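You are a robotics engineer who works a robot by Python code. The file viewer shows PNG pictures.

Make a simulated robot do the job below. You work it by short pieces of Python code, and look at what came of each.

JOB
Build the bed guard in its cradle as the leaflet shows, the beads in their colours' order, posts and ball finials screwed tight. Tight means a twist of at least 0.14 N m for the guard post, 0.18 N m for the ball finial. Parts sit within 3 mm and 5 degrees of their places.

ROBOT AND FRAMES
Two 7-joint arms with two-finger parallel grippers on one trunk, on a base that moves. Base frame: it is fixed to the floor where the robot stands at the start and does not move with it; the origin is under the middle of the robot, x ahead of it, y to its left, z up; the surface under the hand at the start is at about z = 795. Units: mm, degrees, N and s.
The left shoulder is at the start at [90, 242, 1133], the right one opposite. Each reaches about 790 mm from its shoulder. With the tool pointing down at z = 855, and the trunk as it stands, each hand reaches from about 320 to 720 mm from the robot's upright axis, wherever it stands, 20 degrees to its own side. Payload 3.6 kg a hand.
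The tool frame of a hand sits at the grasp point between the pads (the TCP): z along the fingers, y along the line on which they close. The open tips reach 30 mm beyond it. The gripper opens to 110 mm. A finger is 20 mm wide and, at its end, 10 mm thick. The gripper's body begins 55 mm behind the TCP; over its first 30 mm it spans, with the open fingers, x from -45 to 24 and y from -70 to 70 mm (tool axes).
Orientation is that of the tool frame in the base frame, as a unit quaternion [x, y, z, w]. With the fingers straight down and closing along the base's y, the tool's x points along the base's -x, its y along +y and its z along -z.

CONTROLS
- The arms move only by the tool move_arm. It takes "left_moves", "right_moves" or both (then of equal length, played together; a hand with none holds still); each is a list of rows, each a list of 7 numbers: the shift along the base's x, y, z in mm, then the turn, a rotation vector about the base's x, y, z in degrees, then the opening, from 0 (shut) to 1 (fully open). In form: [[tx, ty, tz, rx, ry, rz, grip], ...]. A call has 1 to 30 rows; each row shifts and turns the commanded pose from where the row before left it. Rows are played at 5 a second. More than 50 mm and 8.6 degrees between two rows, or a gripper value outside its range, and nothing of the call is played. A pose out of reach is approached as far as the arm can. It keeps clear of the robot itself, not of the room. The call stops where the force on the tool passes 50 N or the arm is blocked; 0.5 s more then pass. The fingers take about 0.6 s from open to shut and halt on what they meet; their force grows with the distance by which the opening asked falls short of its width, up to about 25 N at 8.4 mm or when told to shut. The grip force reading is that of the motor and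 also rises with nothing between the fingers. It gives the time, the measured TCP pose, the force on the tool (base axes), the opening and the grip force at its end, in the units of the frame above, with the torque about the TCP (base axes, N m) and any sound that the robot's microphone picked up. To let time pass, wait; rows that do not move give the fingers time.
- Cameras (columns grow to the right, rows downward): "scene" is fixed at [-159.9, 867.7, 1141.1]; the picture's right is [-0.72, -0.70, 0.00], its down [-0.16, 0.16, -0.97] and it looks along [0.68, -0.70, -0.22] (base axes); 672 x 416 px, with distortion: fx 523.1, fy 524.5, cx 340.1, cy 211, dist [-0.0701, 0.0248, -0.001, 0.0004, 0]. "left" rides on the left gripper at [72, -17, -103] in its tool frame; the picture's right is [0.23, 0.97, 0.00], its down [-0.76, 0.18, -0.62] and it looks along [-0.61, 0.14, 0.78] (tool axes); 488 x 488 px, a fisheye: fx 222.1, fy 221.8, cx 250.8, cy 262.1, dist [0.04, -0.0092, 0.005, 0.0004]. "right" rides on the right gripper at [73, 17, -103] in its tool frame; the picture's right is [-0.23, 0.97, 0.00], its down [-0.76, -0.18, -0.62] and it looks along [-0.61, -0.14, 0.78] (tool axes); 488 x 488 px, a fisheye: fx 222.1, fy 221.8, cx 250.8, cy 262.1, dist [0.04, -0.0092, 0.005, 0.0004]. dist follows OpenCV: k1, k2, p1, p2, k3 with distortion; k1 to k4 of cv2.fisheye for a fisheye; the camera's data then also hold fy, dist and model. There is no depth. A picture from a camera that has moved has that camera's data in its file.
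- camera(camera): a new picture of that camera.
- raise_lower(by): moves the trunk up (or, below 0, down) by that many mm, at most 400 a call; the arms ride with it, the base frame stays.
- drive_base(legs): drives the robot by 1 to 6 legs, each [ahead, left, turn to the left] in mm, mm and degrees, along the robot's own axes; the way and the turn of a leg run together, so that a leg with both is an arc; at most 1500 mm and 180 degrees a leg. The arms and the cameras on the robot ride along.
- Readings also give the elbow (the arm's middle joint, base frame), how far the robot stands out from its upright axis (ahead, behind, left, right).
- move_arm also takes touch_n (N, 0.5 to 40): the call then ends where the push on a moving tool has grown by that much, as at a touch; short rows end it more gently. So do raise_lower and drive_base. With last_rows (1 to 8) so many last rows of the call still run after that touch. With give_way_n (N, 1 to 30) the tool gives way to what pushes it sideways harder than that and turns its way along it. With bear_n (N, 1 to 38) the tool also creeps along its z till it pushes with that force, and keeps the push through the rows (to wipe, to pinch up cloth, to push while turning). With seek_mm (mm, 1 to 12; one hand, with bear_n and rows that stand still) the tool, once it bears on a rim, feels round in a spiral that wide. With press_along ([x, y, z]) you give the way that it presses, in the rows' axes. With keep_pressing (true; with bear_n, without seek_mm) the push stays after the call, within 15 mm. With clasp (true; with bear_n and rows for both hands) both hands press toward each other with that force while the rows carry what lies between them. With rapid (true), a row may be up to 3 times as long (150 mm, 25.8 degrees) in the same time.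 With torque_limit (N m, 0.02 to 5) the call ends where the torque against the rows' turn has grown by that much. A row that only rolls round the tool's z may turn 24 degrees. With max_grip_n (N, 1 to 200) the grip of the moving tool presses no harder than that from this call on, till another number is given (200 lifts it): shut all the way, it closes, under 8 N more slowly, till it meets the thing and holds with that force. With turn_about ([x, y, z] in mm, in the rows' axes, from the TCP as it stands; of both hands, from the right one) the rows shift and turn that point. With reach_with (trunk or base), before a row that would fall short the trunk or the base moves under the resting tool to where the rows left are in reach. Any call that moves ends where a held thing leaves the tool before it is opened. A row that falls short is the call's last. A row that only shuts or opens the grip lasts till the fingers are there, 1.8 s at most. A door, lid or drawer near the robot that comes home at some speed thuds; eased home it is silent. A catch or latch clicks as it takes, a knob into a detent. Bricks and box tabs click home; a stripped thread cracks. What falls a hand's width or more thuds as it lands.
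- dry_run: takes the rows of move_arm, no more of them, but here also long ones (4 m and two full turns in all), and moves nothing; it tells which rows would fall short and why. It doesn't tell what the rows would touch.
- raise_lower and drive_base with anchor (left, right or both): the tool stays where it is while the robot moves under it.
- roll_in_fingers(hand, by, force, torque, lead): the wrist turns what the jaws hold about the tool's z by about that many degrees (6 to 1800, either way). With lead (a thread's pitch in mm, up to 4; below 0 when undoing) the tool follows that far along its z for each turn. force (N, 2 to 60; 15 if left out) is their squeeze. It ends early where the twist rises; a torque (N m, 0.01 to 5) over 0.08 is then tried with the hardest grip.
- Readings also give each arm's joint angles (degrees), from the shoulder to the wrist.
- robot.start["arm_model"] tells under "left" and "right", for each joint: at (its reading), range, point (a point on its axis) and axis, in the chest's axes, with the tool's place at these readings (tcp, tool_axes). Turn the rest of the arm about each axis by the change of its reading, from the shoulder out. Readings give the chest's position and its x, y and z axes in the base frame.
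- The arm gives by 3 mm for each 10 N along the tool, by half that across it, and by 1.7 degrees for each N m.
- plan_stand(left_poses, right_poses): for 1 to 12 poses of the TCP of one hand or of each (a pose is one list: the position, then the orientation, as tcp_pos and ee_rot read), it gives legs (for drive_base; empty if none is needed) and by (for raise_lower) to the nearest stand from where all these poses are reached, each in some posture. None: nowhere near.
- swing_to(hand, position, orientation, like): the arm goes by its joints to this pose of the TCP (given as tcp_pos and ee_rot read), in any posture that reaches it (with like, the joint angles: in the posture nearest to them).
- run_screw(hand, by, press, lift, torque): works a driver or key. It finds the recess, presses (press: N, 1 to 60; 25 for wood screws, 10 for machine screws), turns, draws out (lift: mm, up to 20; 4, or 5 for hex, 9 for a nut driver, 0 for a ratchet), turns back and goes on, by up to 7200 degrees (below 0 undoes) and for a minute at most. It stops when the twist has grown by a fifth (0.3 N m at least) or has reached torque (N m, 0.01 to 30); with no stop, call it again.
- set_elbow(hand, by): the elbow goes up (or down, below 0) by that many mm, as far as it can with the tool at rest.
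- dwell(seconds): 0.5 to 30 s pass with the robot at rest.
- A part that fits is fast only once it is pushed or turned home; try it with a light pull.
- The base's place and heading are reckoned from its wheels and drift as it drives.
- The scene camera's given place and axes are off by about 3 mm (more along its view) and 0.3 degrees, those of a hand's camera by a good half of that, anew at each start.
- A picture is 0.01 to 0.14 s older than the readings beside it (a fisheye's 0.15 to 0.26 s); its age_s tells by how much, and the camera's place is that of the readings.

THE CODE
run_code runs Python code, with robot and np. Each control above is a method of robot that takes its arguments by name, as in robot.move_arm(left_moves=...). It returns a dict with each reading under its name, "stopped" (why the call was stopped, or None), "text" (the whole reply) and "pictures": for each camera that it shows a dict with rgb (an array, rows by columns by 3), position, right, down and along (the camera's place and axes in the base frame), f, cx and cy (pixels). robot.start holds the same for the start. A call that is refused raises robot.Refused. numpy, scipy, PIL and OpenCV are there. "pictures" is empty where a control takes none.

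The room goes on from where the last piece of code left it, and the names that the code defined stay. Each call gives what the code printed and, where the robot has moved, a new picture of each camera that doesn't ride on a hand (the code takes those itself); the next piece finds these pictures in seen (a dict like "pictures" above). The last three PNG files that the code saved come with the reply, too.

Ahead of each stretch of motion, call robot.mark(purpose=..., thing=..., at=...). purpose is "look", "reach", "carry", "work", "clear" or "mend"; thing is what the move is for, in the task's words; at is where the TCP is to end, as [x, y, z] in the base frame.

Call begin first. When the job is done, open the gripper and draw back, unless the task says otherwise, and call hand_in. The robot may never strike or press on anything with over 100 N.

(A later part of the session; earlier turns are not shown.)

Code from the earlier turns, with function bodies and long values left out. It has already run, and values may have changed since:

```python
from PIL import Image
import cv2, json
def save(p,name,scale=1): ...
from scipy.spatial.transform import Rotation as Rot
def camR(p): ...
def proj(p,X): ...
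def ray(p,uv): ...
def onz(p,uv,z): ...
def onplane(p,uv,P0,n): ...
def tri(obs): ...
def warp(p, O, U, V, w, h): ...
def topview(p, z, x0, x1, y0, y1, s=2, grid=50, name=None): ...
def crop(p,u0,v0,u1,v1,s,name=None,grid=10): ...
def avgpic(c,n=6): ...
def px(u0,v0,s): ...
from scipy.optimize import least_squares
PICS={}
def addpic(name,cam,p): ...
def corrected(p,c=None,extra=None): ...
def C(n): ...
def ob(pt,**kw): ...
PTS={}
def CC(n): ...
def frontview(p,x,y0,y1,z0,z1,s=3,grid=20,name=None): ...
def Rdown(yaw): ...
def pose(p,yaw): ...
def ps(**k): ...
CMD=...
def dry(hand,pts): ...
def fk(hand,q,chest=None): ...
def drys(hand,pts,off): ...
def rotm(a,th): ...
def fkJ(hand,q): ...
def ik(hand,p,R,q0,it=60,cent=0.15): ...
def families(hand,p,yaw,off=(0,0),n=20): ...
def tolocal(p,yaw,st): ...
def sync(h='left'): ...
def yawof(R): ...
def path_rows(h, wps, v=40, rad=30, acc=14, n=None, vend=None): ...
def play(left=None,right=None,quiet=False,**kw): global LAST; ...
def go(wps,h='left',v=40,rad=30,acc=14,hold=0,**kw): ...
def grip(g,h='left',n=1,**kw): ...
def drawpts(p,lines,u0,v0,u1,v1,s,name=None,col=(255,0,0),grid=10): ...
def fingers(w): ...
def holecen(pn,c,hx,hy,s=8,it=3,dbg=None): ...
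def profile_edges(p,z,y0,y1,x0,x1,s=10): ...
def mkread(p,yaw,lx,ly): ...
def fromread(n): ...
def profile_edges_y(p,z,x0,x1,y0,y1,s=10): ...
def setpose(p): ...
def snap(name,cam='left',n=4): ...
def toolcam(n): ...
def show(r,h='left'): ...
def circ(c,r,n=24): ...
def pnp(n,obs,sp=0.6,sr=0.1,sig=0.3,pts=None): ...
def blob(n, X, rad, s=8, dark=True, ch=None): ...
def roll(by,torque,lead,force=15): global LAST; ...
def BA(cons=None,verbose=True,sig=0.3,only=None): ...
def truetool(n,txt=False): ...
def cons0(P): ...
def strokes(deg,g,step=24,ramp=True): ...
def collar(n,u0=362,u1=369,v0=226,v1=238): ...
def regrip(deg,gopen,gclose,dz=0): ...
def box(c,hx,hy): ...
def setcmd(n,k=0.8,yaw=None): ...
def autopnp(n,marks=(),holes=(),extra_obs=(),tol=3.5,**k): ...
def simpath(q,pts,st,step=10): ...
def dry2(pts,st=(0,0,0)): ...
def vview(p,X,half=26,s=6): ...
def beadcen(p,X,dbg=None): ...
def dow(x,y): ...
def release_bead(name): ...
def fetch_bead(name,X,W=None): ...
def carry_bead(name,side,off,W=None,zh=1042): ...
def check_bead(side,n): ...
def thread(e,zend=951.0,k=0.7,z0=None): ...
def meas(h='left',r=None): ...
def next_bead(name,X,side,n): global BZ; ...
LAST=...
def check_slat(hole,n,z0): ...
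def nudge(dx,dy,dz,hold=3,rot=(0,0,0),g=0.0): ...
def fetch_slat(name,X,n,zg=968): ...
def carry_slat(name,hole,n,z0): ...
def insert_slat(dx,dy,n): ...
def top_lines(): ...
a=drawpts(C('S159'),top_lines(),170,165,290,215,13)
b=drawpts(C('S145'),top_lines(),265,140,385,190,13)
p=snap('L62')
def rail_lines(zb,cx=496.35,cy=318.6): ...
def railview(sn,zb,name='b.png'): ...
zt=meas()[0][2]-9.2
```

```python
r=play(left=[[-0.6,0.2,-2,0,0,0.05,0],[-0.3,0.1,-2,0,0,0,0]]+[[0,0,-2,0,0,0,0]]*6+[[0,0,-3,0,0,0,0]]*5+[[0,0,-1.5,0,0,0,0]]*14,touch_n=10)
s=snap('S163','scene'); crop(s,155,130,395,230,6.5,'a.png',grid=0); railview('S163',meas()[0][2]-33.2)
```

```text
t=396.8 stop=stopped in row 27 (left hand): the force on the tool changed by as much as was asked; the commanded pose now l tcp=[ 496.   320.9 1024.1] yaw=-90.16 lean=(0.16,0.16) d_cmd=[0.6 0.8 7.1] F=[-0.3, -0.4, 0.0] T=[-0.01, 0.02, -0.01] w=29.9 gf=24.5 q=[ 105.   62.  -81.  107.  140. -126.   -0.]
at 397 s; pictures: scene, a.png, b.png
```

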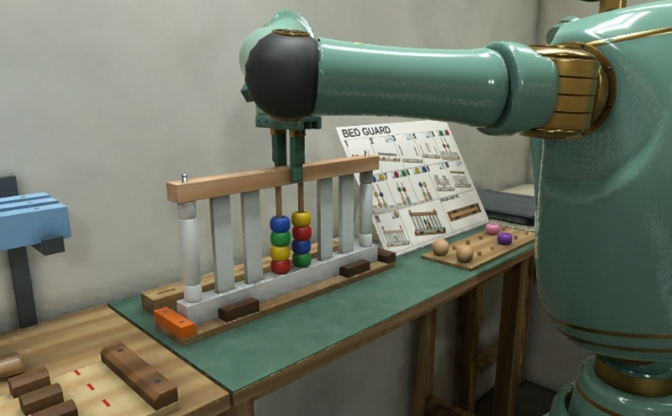

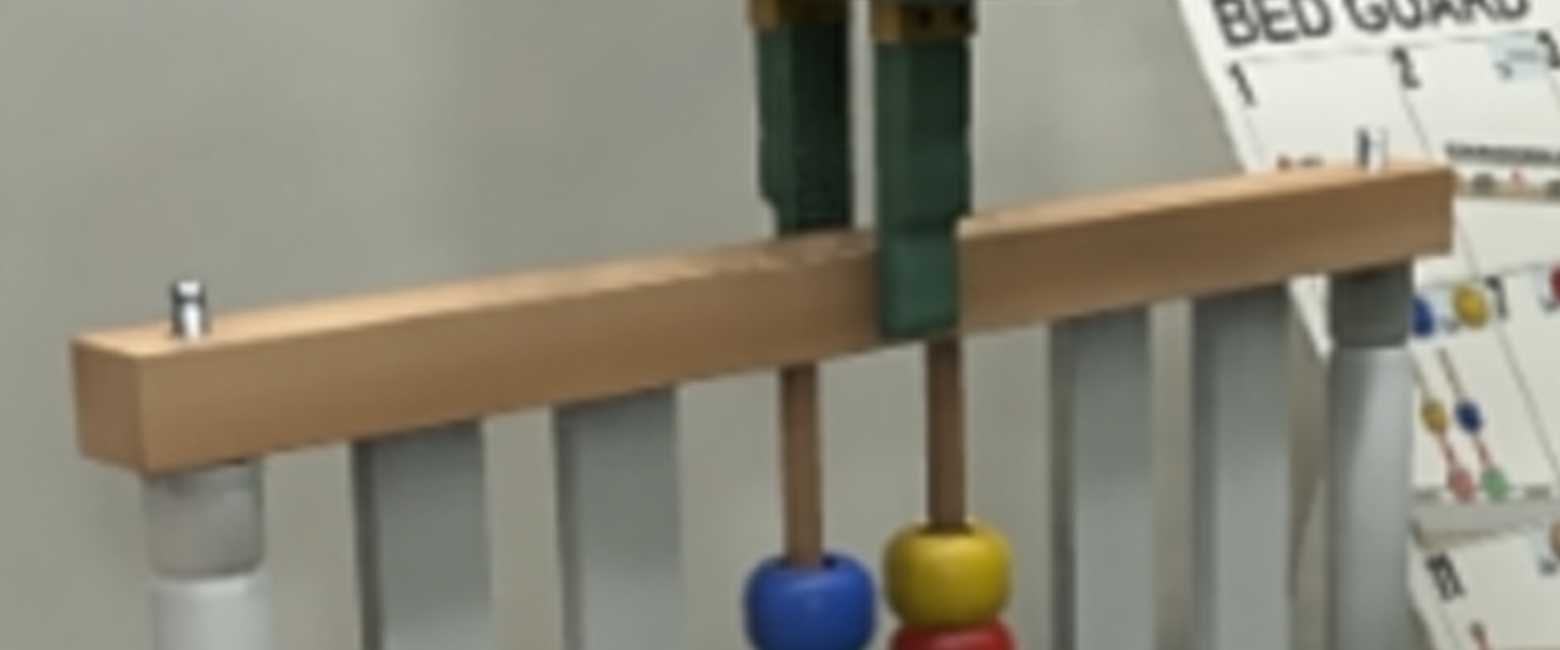

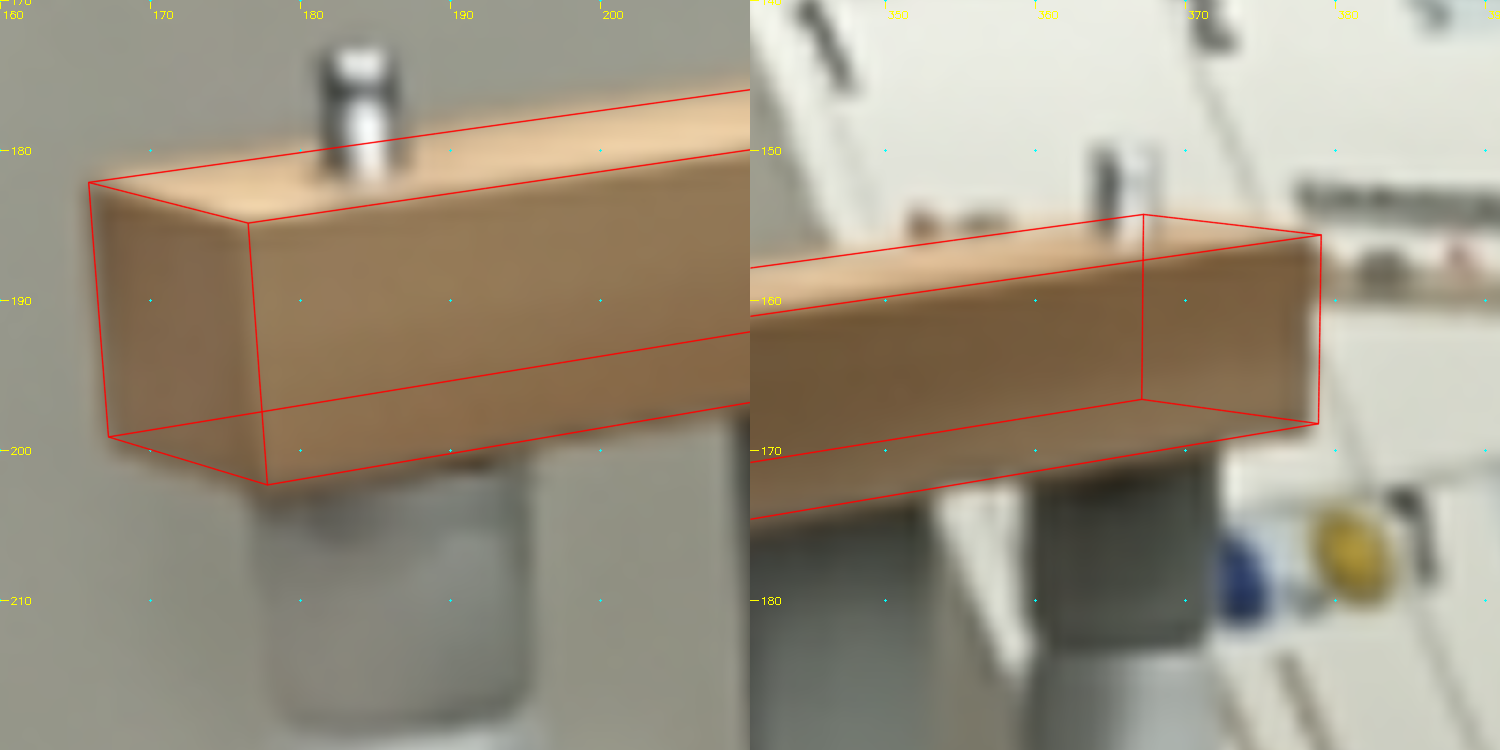

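```python
robot.mark(purpose='work',thing='top rail',at=[496.3,319.8,1022.5])
r=play(left=[[0,0,-2,0,0,0,0]]*2+[[0,0,-1.2,0,0,0,0]]*6,touch_n=18)
robot.mark(purpose='clear',thing='top rail',at=[496,320,1065])
a=meas()[0]; r=grip(0.45); b,R=meas()
CMD['left']=[(a+2*b)/3,Rot.from_rotvec(.5*(R*Rdown(-90).inv()).as_rotvec())*Rdown(-90)]
x,y,_=CMD['left'][0]
F2=np.array([421.9,-22.0,818.7])
robot.mark(purpose='reach',thing='first ball finial',at=[421.9,-22,837.5])
r=go([((x,y,1068),-90),((415,200,1058),-90),((412,10,950),-90),((F2[0],F2[1],900),-90),((F2[0],F2[1],838),-90)],rad=[12,60,40,22],v=46,acc=15,hold=3); print(r['left_elbow'])
p=snap('L63'); s=snap('S164','scene'); railview('S164',989.3)
def ballview(n,X,name=None,rad=17):
    p=C(n); im,u,v=vview(p,X,half=28,s=9); im=im.copy(); w=len(im)//2
    D=np.linalg.norm(np.array(X)-p['position']); cv2.circle(im,(w,w),int(9*rad/np.sqrt(1-(rad/D)**2)),(255,0,0),1,cv2.LINE_AA); cv2.drawMarker(im,(w,w),(255,0,0),0,14,1)
    if name: Image.fromarray(im).save(name)
    return im
def ballcen(p,X,rad=17):
    X=np.array(X,float); z=X[2]
    from scipy.ndimage import map_coordinates,gaussian_filter
    for it in range(3):
        im,u,v=vview(p,X,half=28,s=9); g=gaussian_filter(im.astype(float),(3,3,0)); w=len(im)//2; pts=[]
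        rs=np.arange((rad-3.2)*9,(rad+3.2)*9)
        for a in np.radians(np.arange(0,360,6)):
            pr=np.stack([map_coordinates(g[...,c],[w+rs*np.sin(a),w+rs*np.cos(a)],order=1) for c in range(3)],1)
            d=np.linalg.norm(np.gradient(pr,axis=0),axis=1); k=d.argmax(); pts.append((rs[k]*np.cos(a)/9,rs[k]*np.sin(a)/9))
        pts=np.array(pts); f=least_squares(lambda q:np.hypot(pts[:,0]-q[0],pts[:,1]-q[1])-q[2],[0,0,rad],loss='cauchy',f_scale=.25).x
        X=onz(p,proj(p,X+f[0]*u+f[1]*v),z)
    return X,2*f[2]
Xb,d=ballcen(C('L63'),F2); print(np.round(Xb,1),d,np.round(Xb-PICS['L63']['tool'][0],1)); ballview('L63',Xb,'a.png')
```

```text
t=398.5 stop=stopped in row 6 (left hand): the force on the tool changed by as much as was asked; the commanded pose now li tcp=[ 496.2  321.  1024.1] yaw=-90.08 lean=(0.16,0.16) d_cmd=[ 0.2  0.1 11.2] F=[0.4, 2.0, 1.3] T=[-0.01, -0.02, 0.02] w=29.9 gf=24.9 q=[ 105.   62.  -81.  107.  140. -126.   -0.]
t=399.8 stop=None tcp=[ 496.7  320.6 1024.8] yaw=-90.08 lean=(0.00,0.16) d_cmd=[ 0.5 -0.4  0.7] F=[-0.8, 0.5, -0.4] T=[-0.01, 0.04, -0.02] w=49.7 gf=0.0 q=[ 105.   62.  -81.  107.  140. -127.   -0.]
t=403.4 stop=None tcp=[422.4 -23.2 836.1] yaw=-90.00 lean=(0.16,0.00) d_cmd=[ 0.5 -1.2 -1.9] F=[0.1, 0.0, -0.4] T=[0.01, 0.01, 0.01] w=49.7 gf=0.0 q=[  86.   11.  -95.  103.  106. -103.   36.]
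[409.2, 268.5, 1057.6]
[426.1 -20.5 818.7] 34.23834152331939 [  3.7   2.7 -17.4]
at 403 s; pictures: scene, b.png, a.png
```

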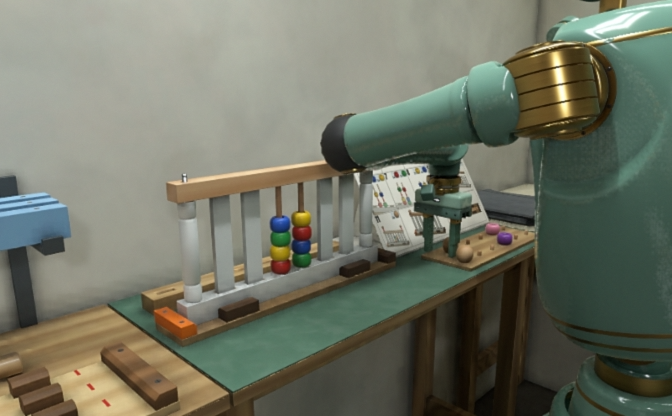

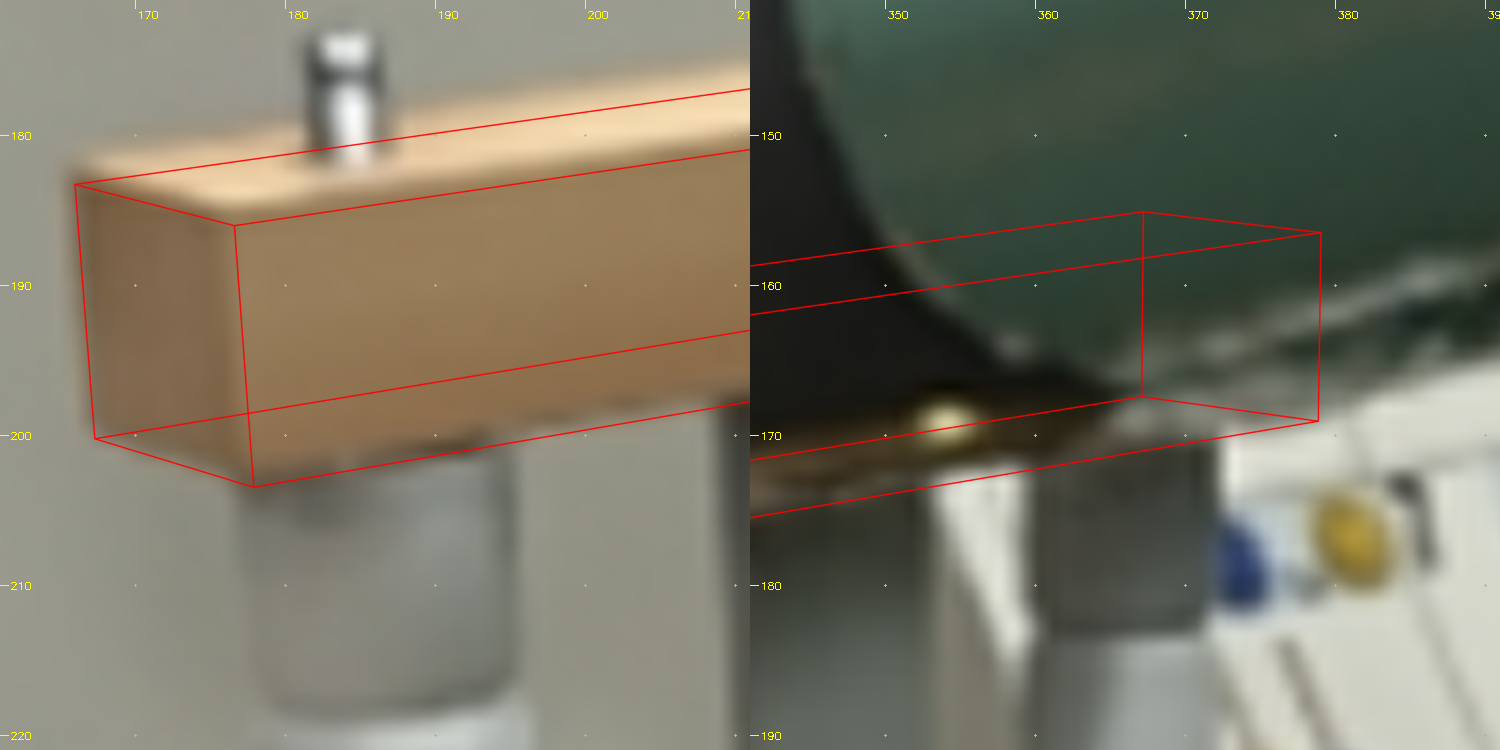

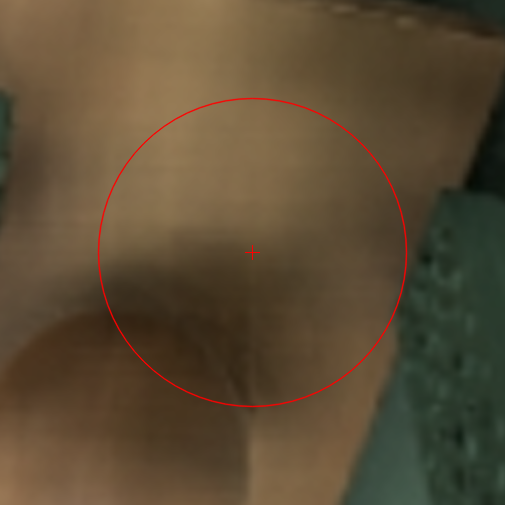

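```python
save(PICS['L63'],'a.png',2.5)
a=crop(PICS['S163'],410,200,540,280,9,grid=0); b=crop(PICS['S164'],410,200,540,280,9,grid=0)
Image.fromarray(np.vstack([a,b])).save('b.png')
print(LAST['text'])
```

```text
time_s: 403.4
left_tcp_pos: [421.3, -22.6, 836.1]
left_ee_rot: [0.707, 0.707, 0.001, 0.001]
left_ft_force: [0.1, 0.0, -0.4]
left_mean force: [0.05, -0.18, -0.33]
left_torque: [0.01, 0.01, 0.01]
left_gripper_width: 49.7
left_finger_force: 0.0
left_joint angles: [86.0, 10.6, -95.3, 103.1, 106.0, -103.4, 35.9]
left_elbow: [409.2, 268.5, 1057.6]
right_tcp_pos: [346.0, -403.7, 1070.7]
right_ee_rot: [0.253, 0.967, -0.002, 0.002]
right_ft_force: [0.9, -0.3, 0.2]
right_mean force: [-0.17, 0.02, 0.16]
right_torque: [0.01, -0.02, 0.02]
right_gripper_width: 109.8
right_finger_force: 0.1
right_joint angles: [148.0, 92.2, -108.8, 130.5, -131.5, 146.9, -167.5]
right_elbow: [131.8, -560.7, 1147.8]
left joints allow a turn about the tool's z of: [230.0, -140.0]
trunk travel left (down, up): [-256.0, 507.0]
robot x, y, heading: [27.0, -8.5, 0.4]
stands out: [467.0, 296.0, 323.0, 621.0]
chest position: [92.0, -6.2, 1142.7]
chest axes: [[0.9817, 0.0068, -0.1905], [-0.0069, 1.0, 0.0002], [0.1905, 0.0011, 0.9817]]
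at 403 s; pictures: a.png, b.png
```

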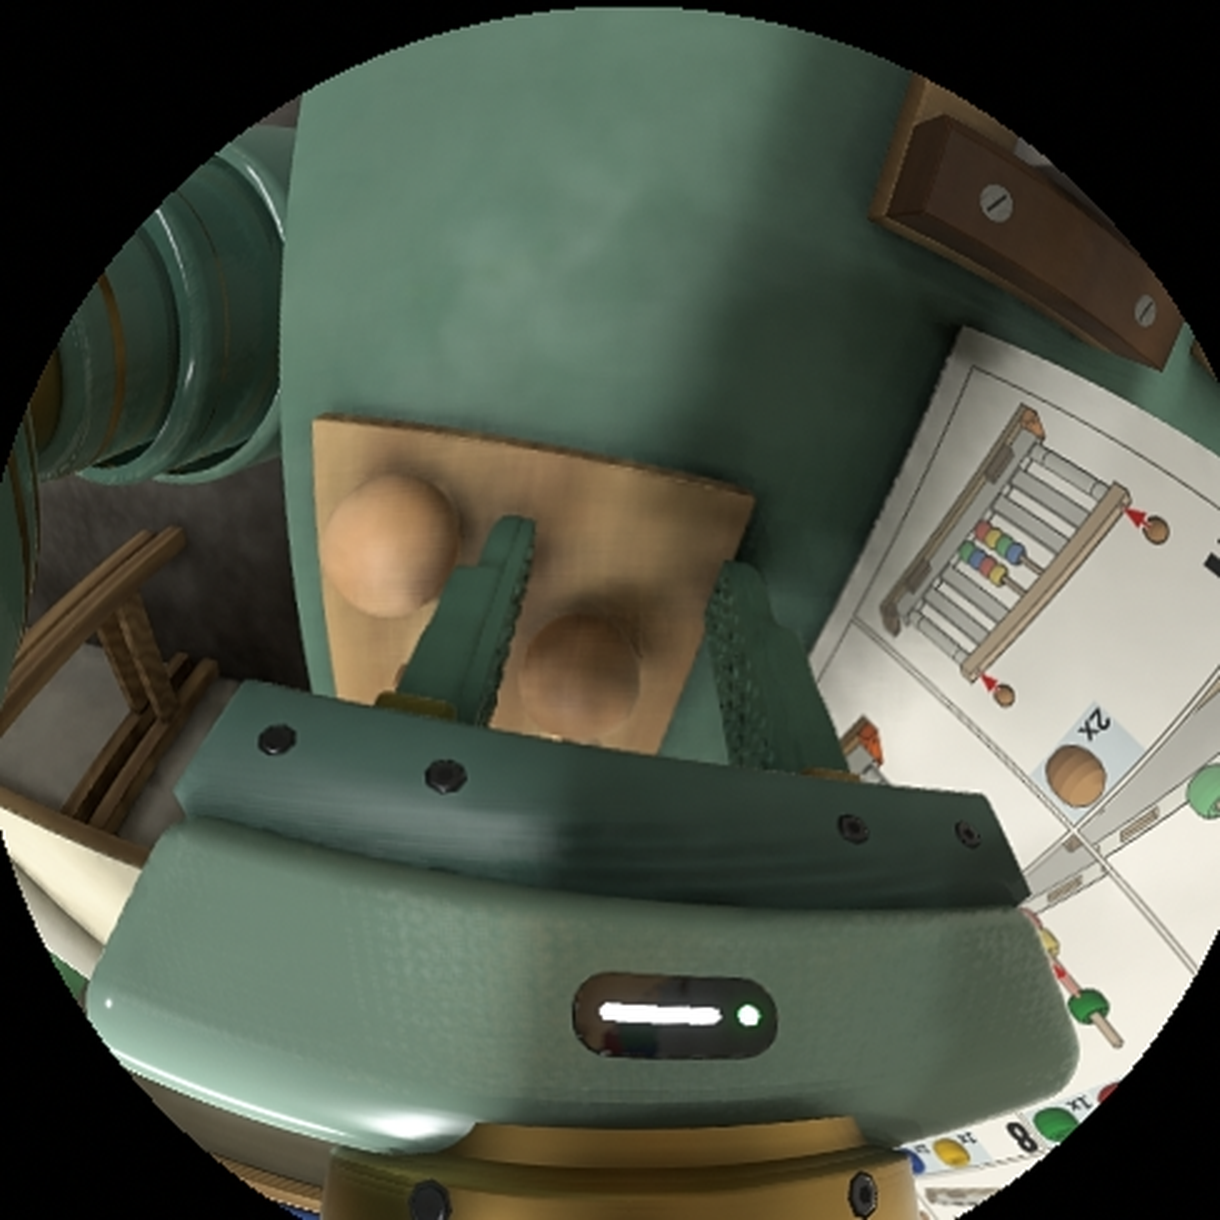

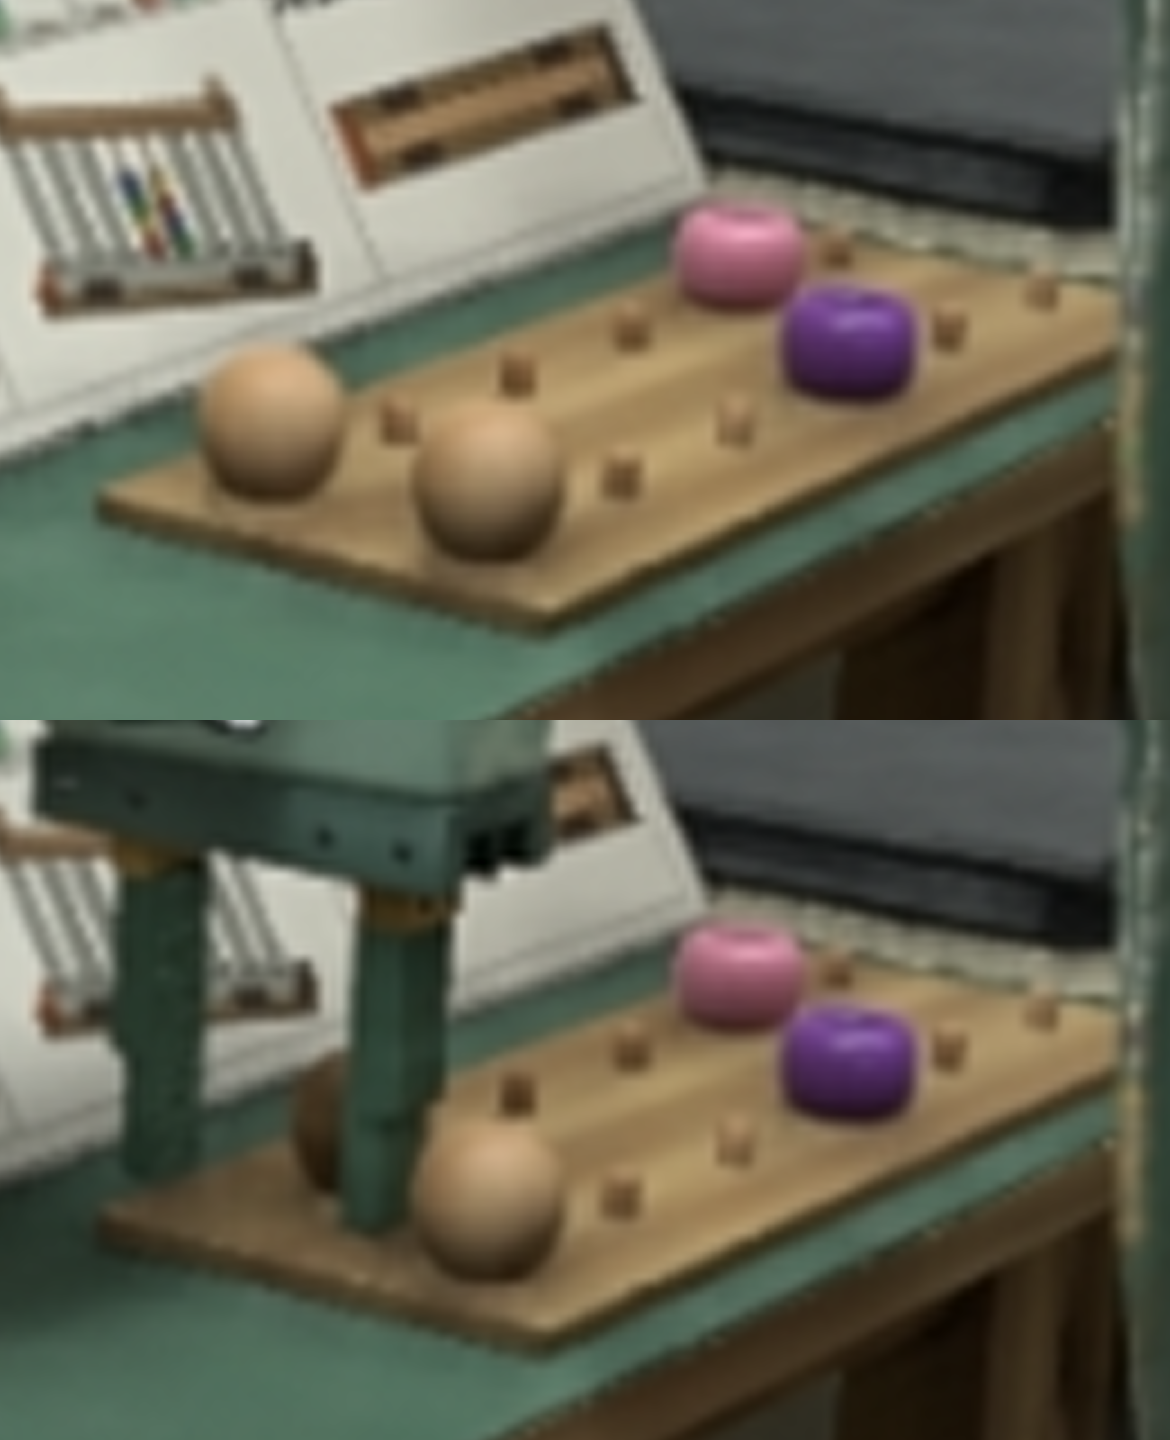

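```python
p=snap('L63b',n=12); s=snap('S164b','scene',n=12)
def enh(im,lo=1,hi=99.5,g=.8):
    f=im.astype(float); a,b=np.percentile(f,lo),np.percentile(f,hi); return (np.clip((f-a)/(b-a),0,1)**g*255).astype(np.uint8)
a=enh(crop(p,195,230,270,305,10,grid=0)); b=enh(crop(p,120,180,195,255,10,grid=0))
Image.fromarray(np.hstack([a,b])).save('a.png')
Image.fromarray(np.hstack([enh(crop(PICS['S163'],425,228,480,268,14,grid=0)),enh(crop(s,425,228,480,268,14,grid=0))])).save('b.png')
X0=onz(C('L63b'),(232,270),818.7); Xb,d=ballcen(C('L63b'),X0); print(np.round(Xb,1),d)
X1,d1=ballcen(C('L63b'),PTS['fin1']); print(np.round(X1,1),d1,PTS['fin1'])
Image.fromarray(np.hstack([ballview('L63b',Xb),ballview('L63b',X1)])).save('c.png')
```

```text
[416.3 -54.  818.7] 35.017964908679815
[361.9 -22.4 818.5] 34.3656590032197 [362.02146148 -19.64146852 818.5102636 ]
at 403 s; pictures: a.png, b.png, c.png
```

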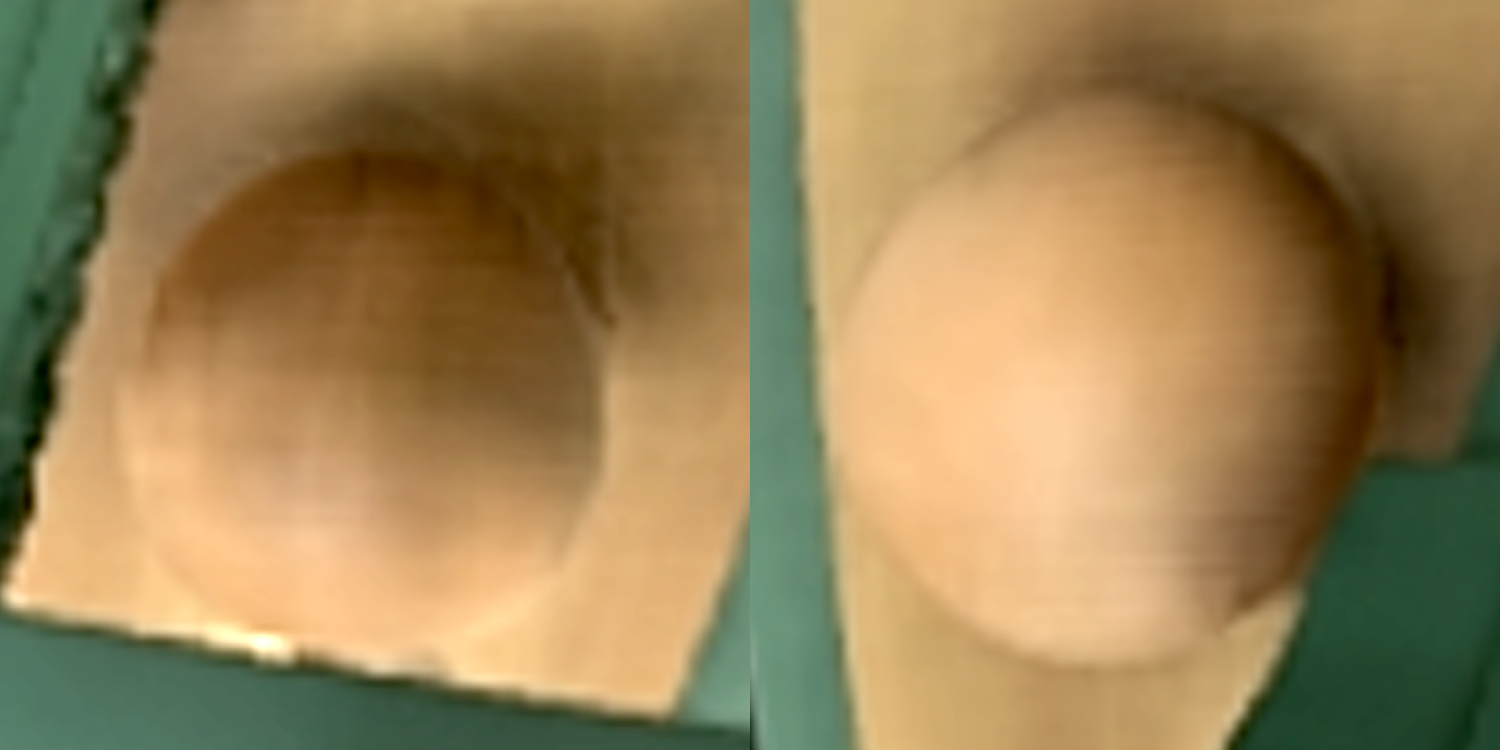

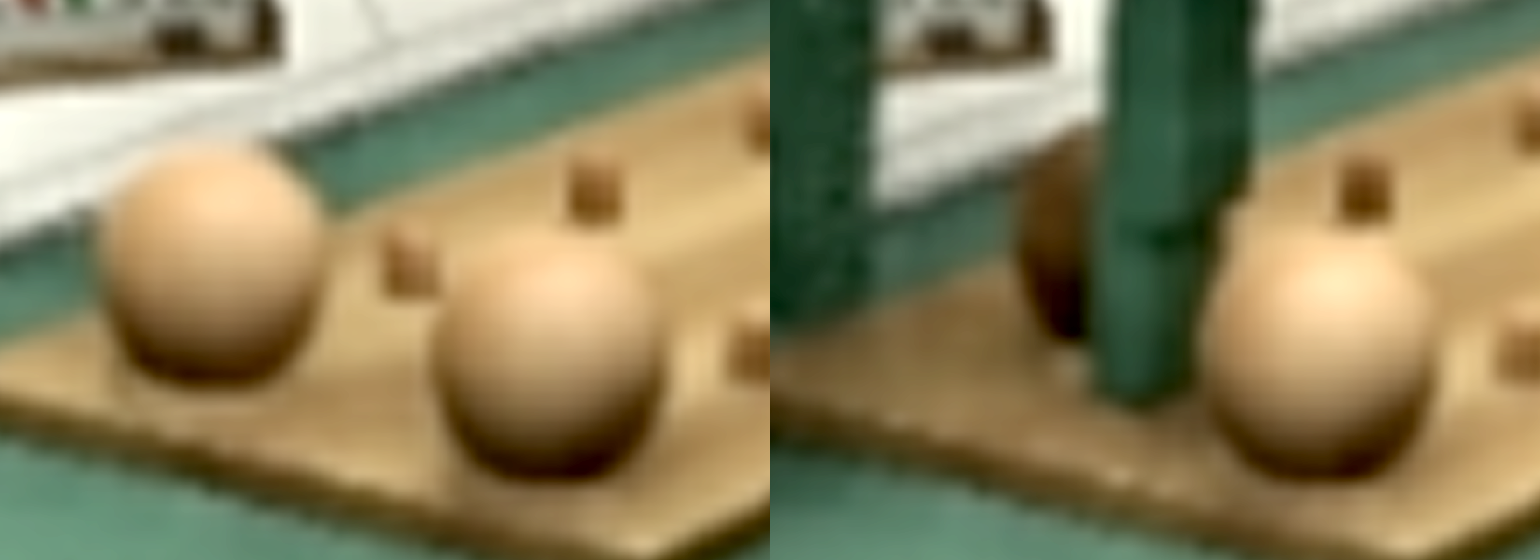

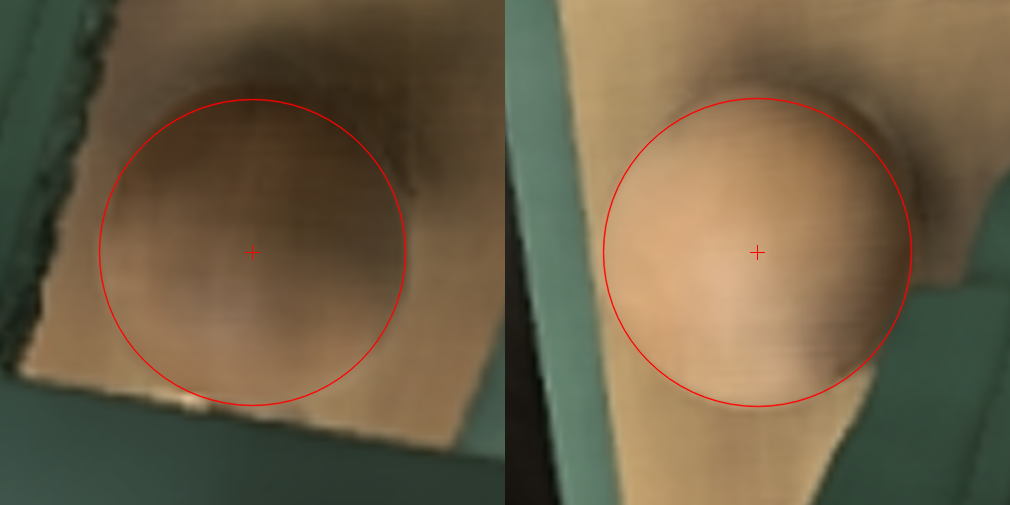

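```python
import inspect
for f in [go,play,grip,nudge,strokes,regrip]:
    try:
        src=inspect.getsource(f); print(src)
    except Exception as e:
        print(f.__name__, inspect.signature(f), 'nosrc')
snap('L70','left',6); snap('S170','scene',8)
save(PICS['L70'],'L70.png',2); save(PICS['S170'],'S170.png',2)
uv=proj(C('S170'),[416,-51,818]); print(uv)
im=crop(PICS['S170'],uv[0]-50,uv[1]-40,uv[0]+50,uv[1]+30,10,None)
Image.fromarray(enh(im)).save('Sc.png')
```

```text
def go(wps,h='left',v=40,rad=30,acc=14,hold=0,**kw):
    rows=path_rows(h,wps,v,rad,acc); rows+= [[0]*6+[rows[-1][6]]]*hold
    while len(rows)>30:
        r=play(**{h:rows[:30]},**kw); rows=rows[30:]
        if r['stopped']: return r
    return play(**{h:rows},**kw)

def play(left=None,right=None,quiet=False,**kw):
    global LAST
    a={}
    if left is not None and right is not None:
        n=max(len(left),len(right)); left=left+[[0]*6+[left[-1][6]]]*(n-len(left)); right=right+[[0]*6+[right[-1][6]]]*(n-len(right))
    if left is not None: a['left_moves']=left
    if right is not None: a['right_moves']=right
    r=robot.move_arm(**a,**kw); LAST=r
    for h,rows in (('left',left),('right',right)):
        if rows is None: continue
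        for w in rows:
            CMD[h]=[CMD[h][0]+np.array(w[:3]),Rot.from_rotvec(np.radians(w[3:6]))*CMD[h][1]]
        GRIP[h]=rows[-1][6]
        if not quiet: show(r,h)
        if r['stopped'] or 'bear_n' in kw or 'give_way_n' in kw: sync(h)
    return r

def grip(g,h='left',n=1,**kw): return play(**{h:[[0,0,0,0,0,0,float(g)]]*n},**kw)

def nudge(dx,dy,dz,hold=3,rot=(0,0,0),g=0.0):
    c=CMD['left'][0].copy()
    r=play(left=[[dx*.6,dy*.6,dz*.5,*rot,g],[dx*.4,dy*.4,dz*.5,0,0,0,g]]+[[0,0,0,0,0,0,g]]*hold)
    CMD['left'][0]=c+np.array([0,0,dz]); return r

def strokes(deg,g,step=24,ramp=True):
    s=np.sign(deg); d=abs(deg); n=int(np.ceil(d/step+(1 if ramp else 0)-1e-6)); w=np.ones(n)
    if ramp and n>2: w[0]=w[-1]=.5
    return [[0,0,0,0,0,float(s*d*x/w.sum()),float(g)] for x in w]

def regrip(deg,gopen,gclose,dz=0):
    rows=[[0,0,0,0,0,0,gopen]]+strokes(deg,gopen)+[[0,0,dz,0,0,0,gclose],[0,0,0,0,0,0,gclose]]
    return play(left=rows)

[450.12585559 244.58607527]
at 403 s; pictures: L70.png, S170.png, Sc.png
```

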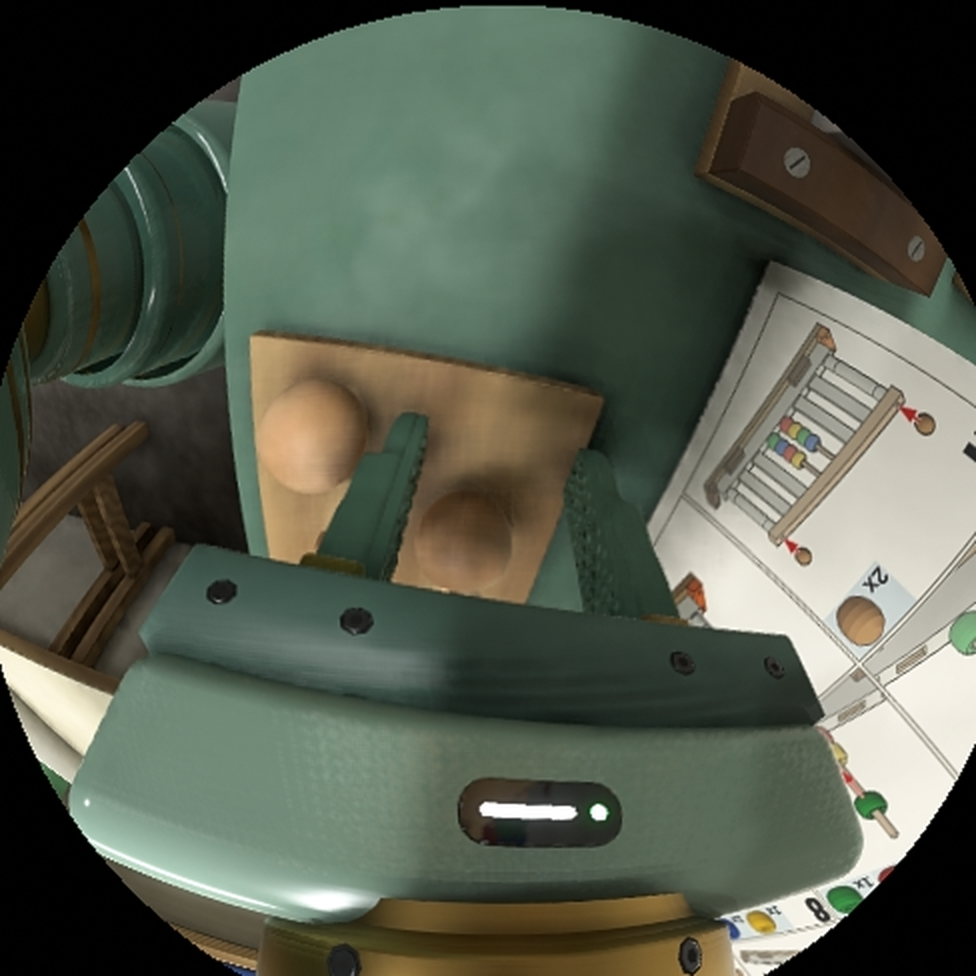

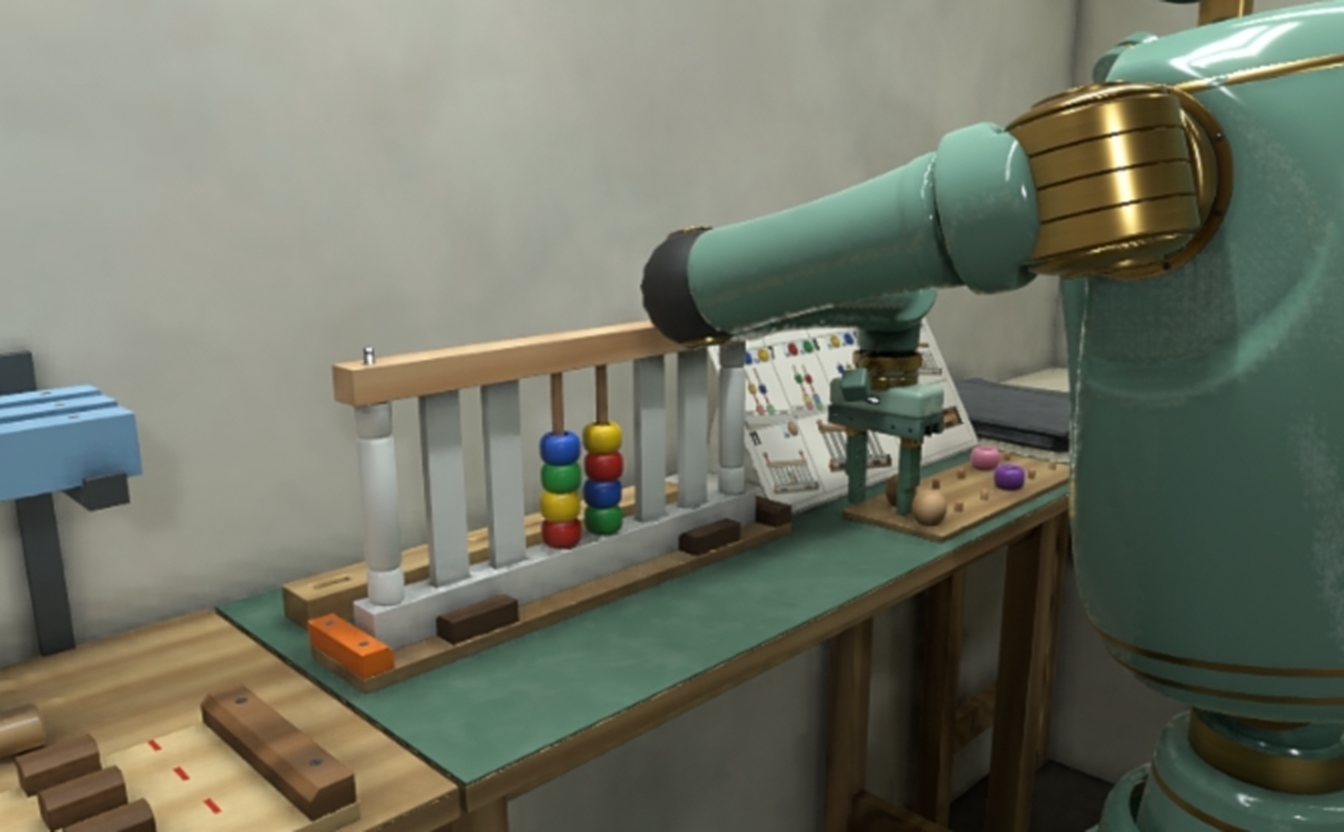

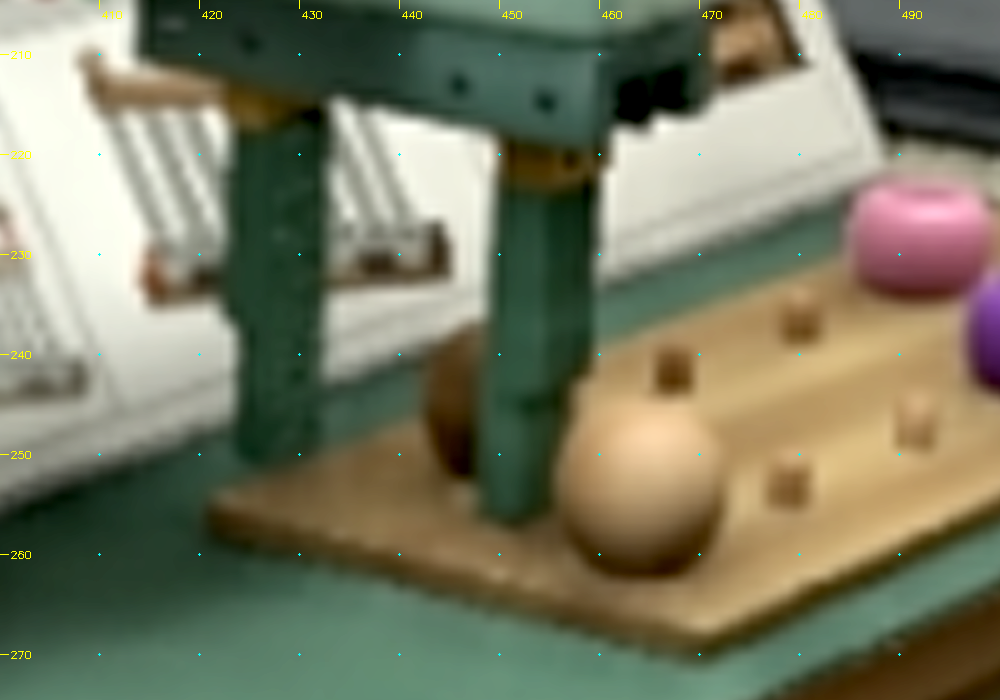

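```python
snap('L70','left',16)
print([k for k in PICS][-30:])
X1,d1=ballcen(C('L70'),[361.9,-22.4,818.6]); X2,d2=ballcen(C('L70'),[416.3,-54,818.6]); print(X1,d1,X2,d2)
ims=[]
for X in (X1,X2):
    im,u,v=vview(C('L70'),X,half=30,s=10); ims.append(enh(im,2,99))
Image.fromarray(np.hstack(ims)).save('b.png')
```

```text
['S147', 'L48', 'S148', 'L49', 'L50', 'L51', 'S151', 'L52', 'L53', 'L54', 'S154', 'L55', 'L56', 'L57', 'S157', 'L58', 'L59', 'S159', 'L60', 'L61', 'S161', 'L62', 'S162', 'S163', 'L63', 'S164', 'L63b', 'S164b', 'L70', 'S170']
[361.24706663 -21.97949144 818.6       ] 35.49546868632728 [416.34893546 -54.05040744 818.6       ] 35.18016862886414
at 403 s; pictures: b.png
```

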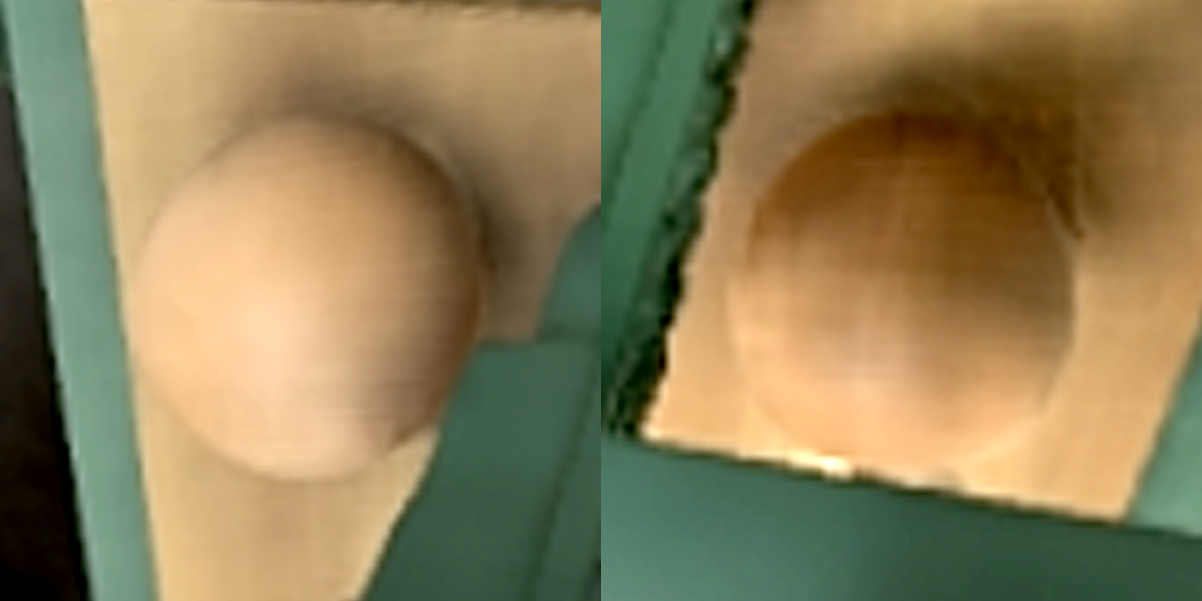

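```python
tgt=CMD['left'][0]+np.array([-6.0,-30.3,0.5])
robot.mark(purpose='mend',thing='ball finial',at=[float(x) for x in np.round(tgt,1)])
g=0.45
rows=[[-0.5,-5,0.3,0,0,0,g],[-1.5,-10,0.2,0,0,0,g],[-2.5,-10,0,0,0,0,g],[-1.5,-5.3,0,0,0,0,g]]+[[0,0,0,0,0,0,g]]*3
play(left=rows)
print(LAST['left_elbow'])
snap('L71','left',12); snap('S171','scene',12)
save(PICS['L71'],'L71.png',2)
uv=proj(C('S171'),[416,-51,818]); print(uv)
im=crop(PICS['S171'],uv[0]-35,uv[1]-25,uv[0]+35,uv[1]+25,14,None,grid=0)
Image.fromarray(enh(im)).save('Sc.png')
X2,d2=ballcen(C('L71'),[416.3,-54,818.6]); print(X2,d2)
im,u,v=vview(C('L71'),X2,half=30,s=10); Image.fromarray(enh(im,2,99)).save('b.png')
```

```text
t=404.9 stop=None tcp=[416.3 -54.4 838. ] yaw=-90.00 lean=(0.16,0.00) d_cmd=[ 0.4 -2.1 -0.5] F=[0.8, 0.3, 0.4] T=[-0.01, -0.01, 0.01] w=49.7 gf=0.1 q=[  86.    5.  -96.   99.  107. -103.   37.]
[409.8, 235.6, 1056.0]
[450.12585559 244.58607527]
[416.71691838 -54.71679832 818.6       ] 35.47351825350908
at 405 s; pictures: scene, L71.png, Sc.png, b.png
```

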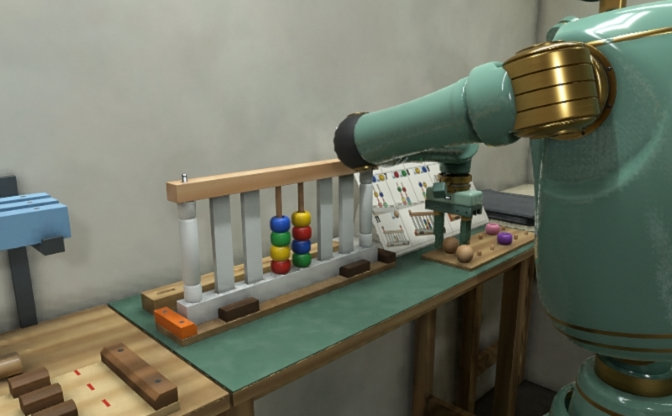

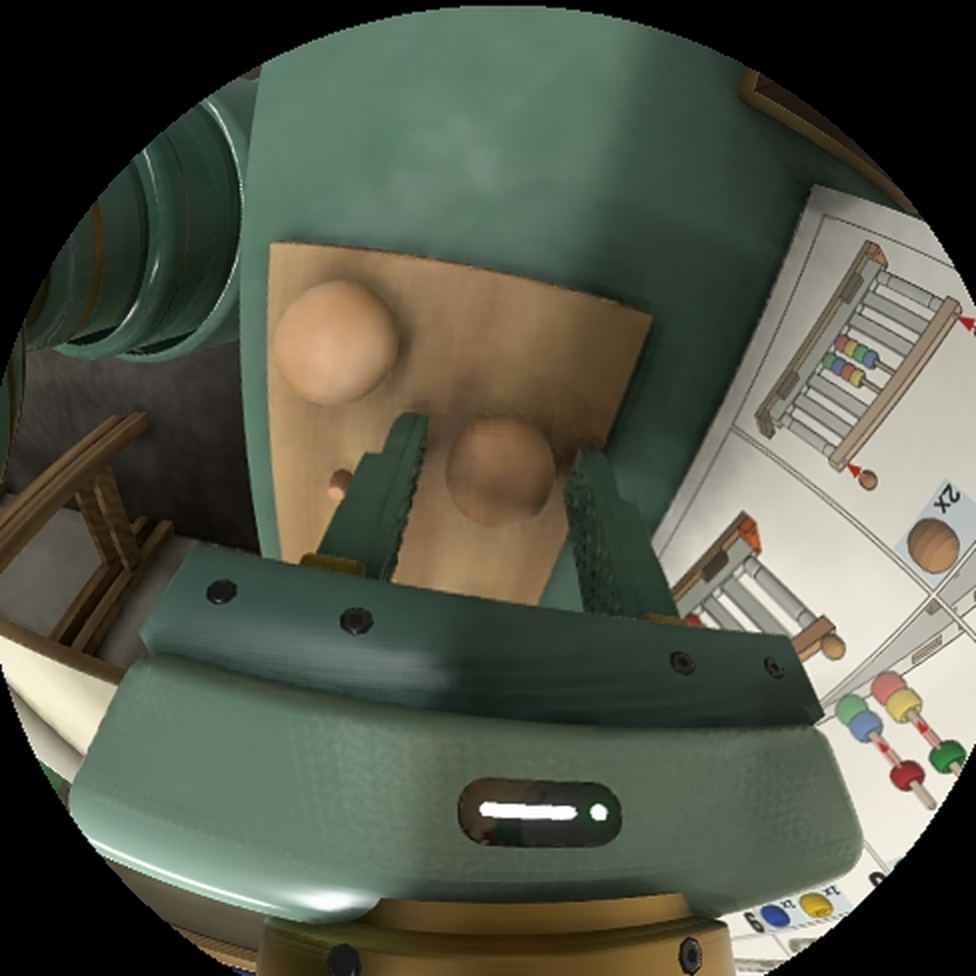

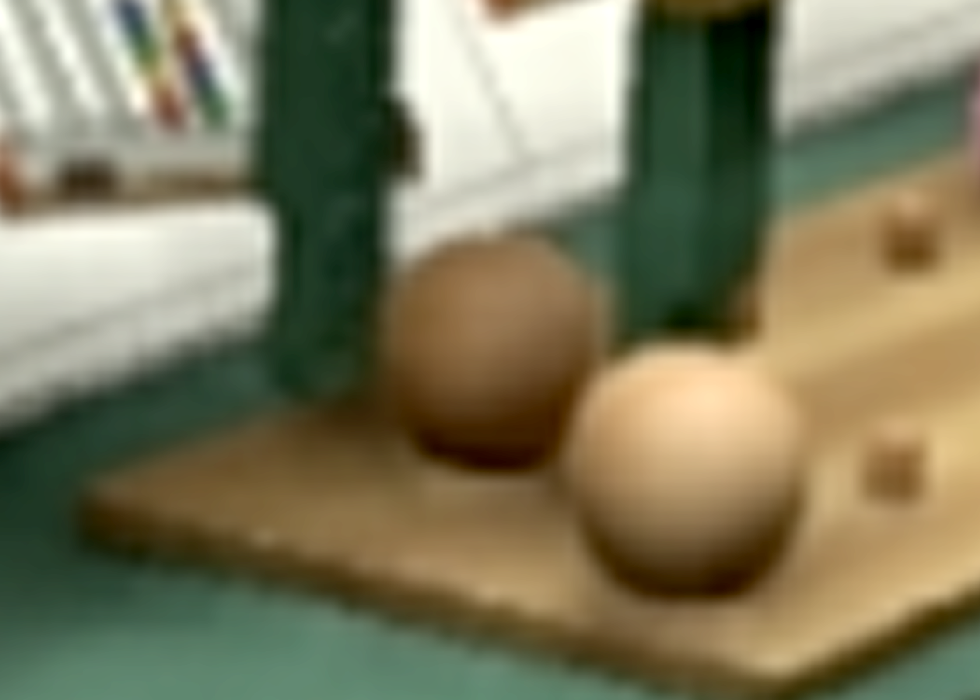

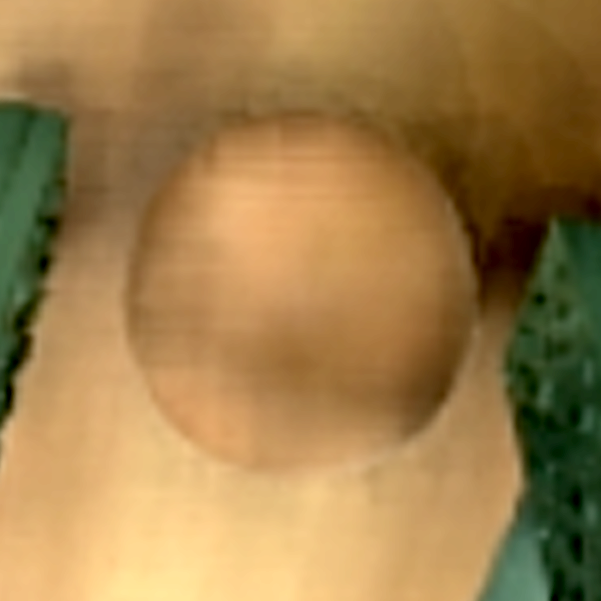

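```python
snap('R71','right',30)
p=PICS['R71']; print(p['position'],p['along'])
save(p,'R71.png',2)
uv=proj(p,[416.5,-52,818.6]); print(uv)
im=crop(p,uv[0]-30,uv[1]-30,uv[0]+30,uv[1]+30,14,None,grid=0)
Image.fromarray(enh(im)).save('Rc.png')
```

```text
[ 289.9 -353.1 1173.1] [ 0.4621 -0.4219 -0.78  ]
[435.90267047  77.56932796]
at 405 s; pictures: R71.png, Rc.png
```

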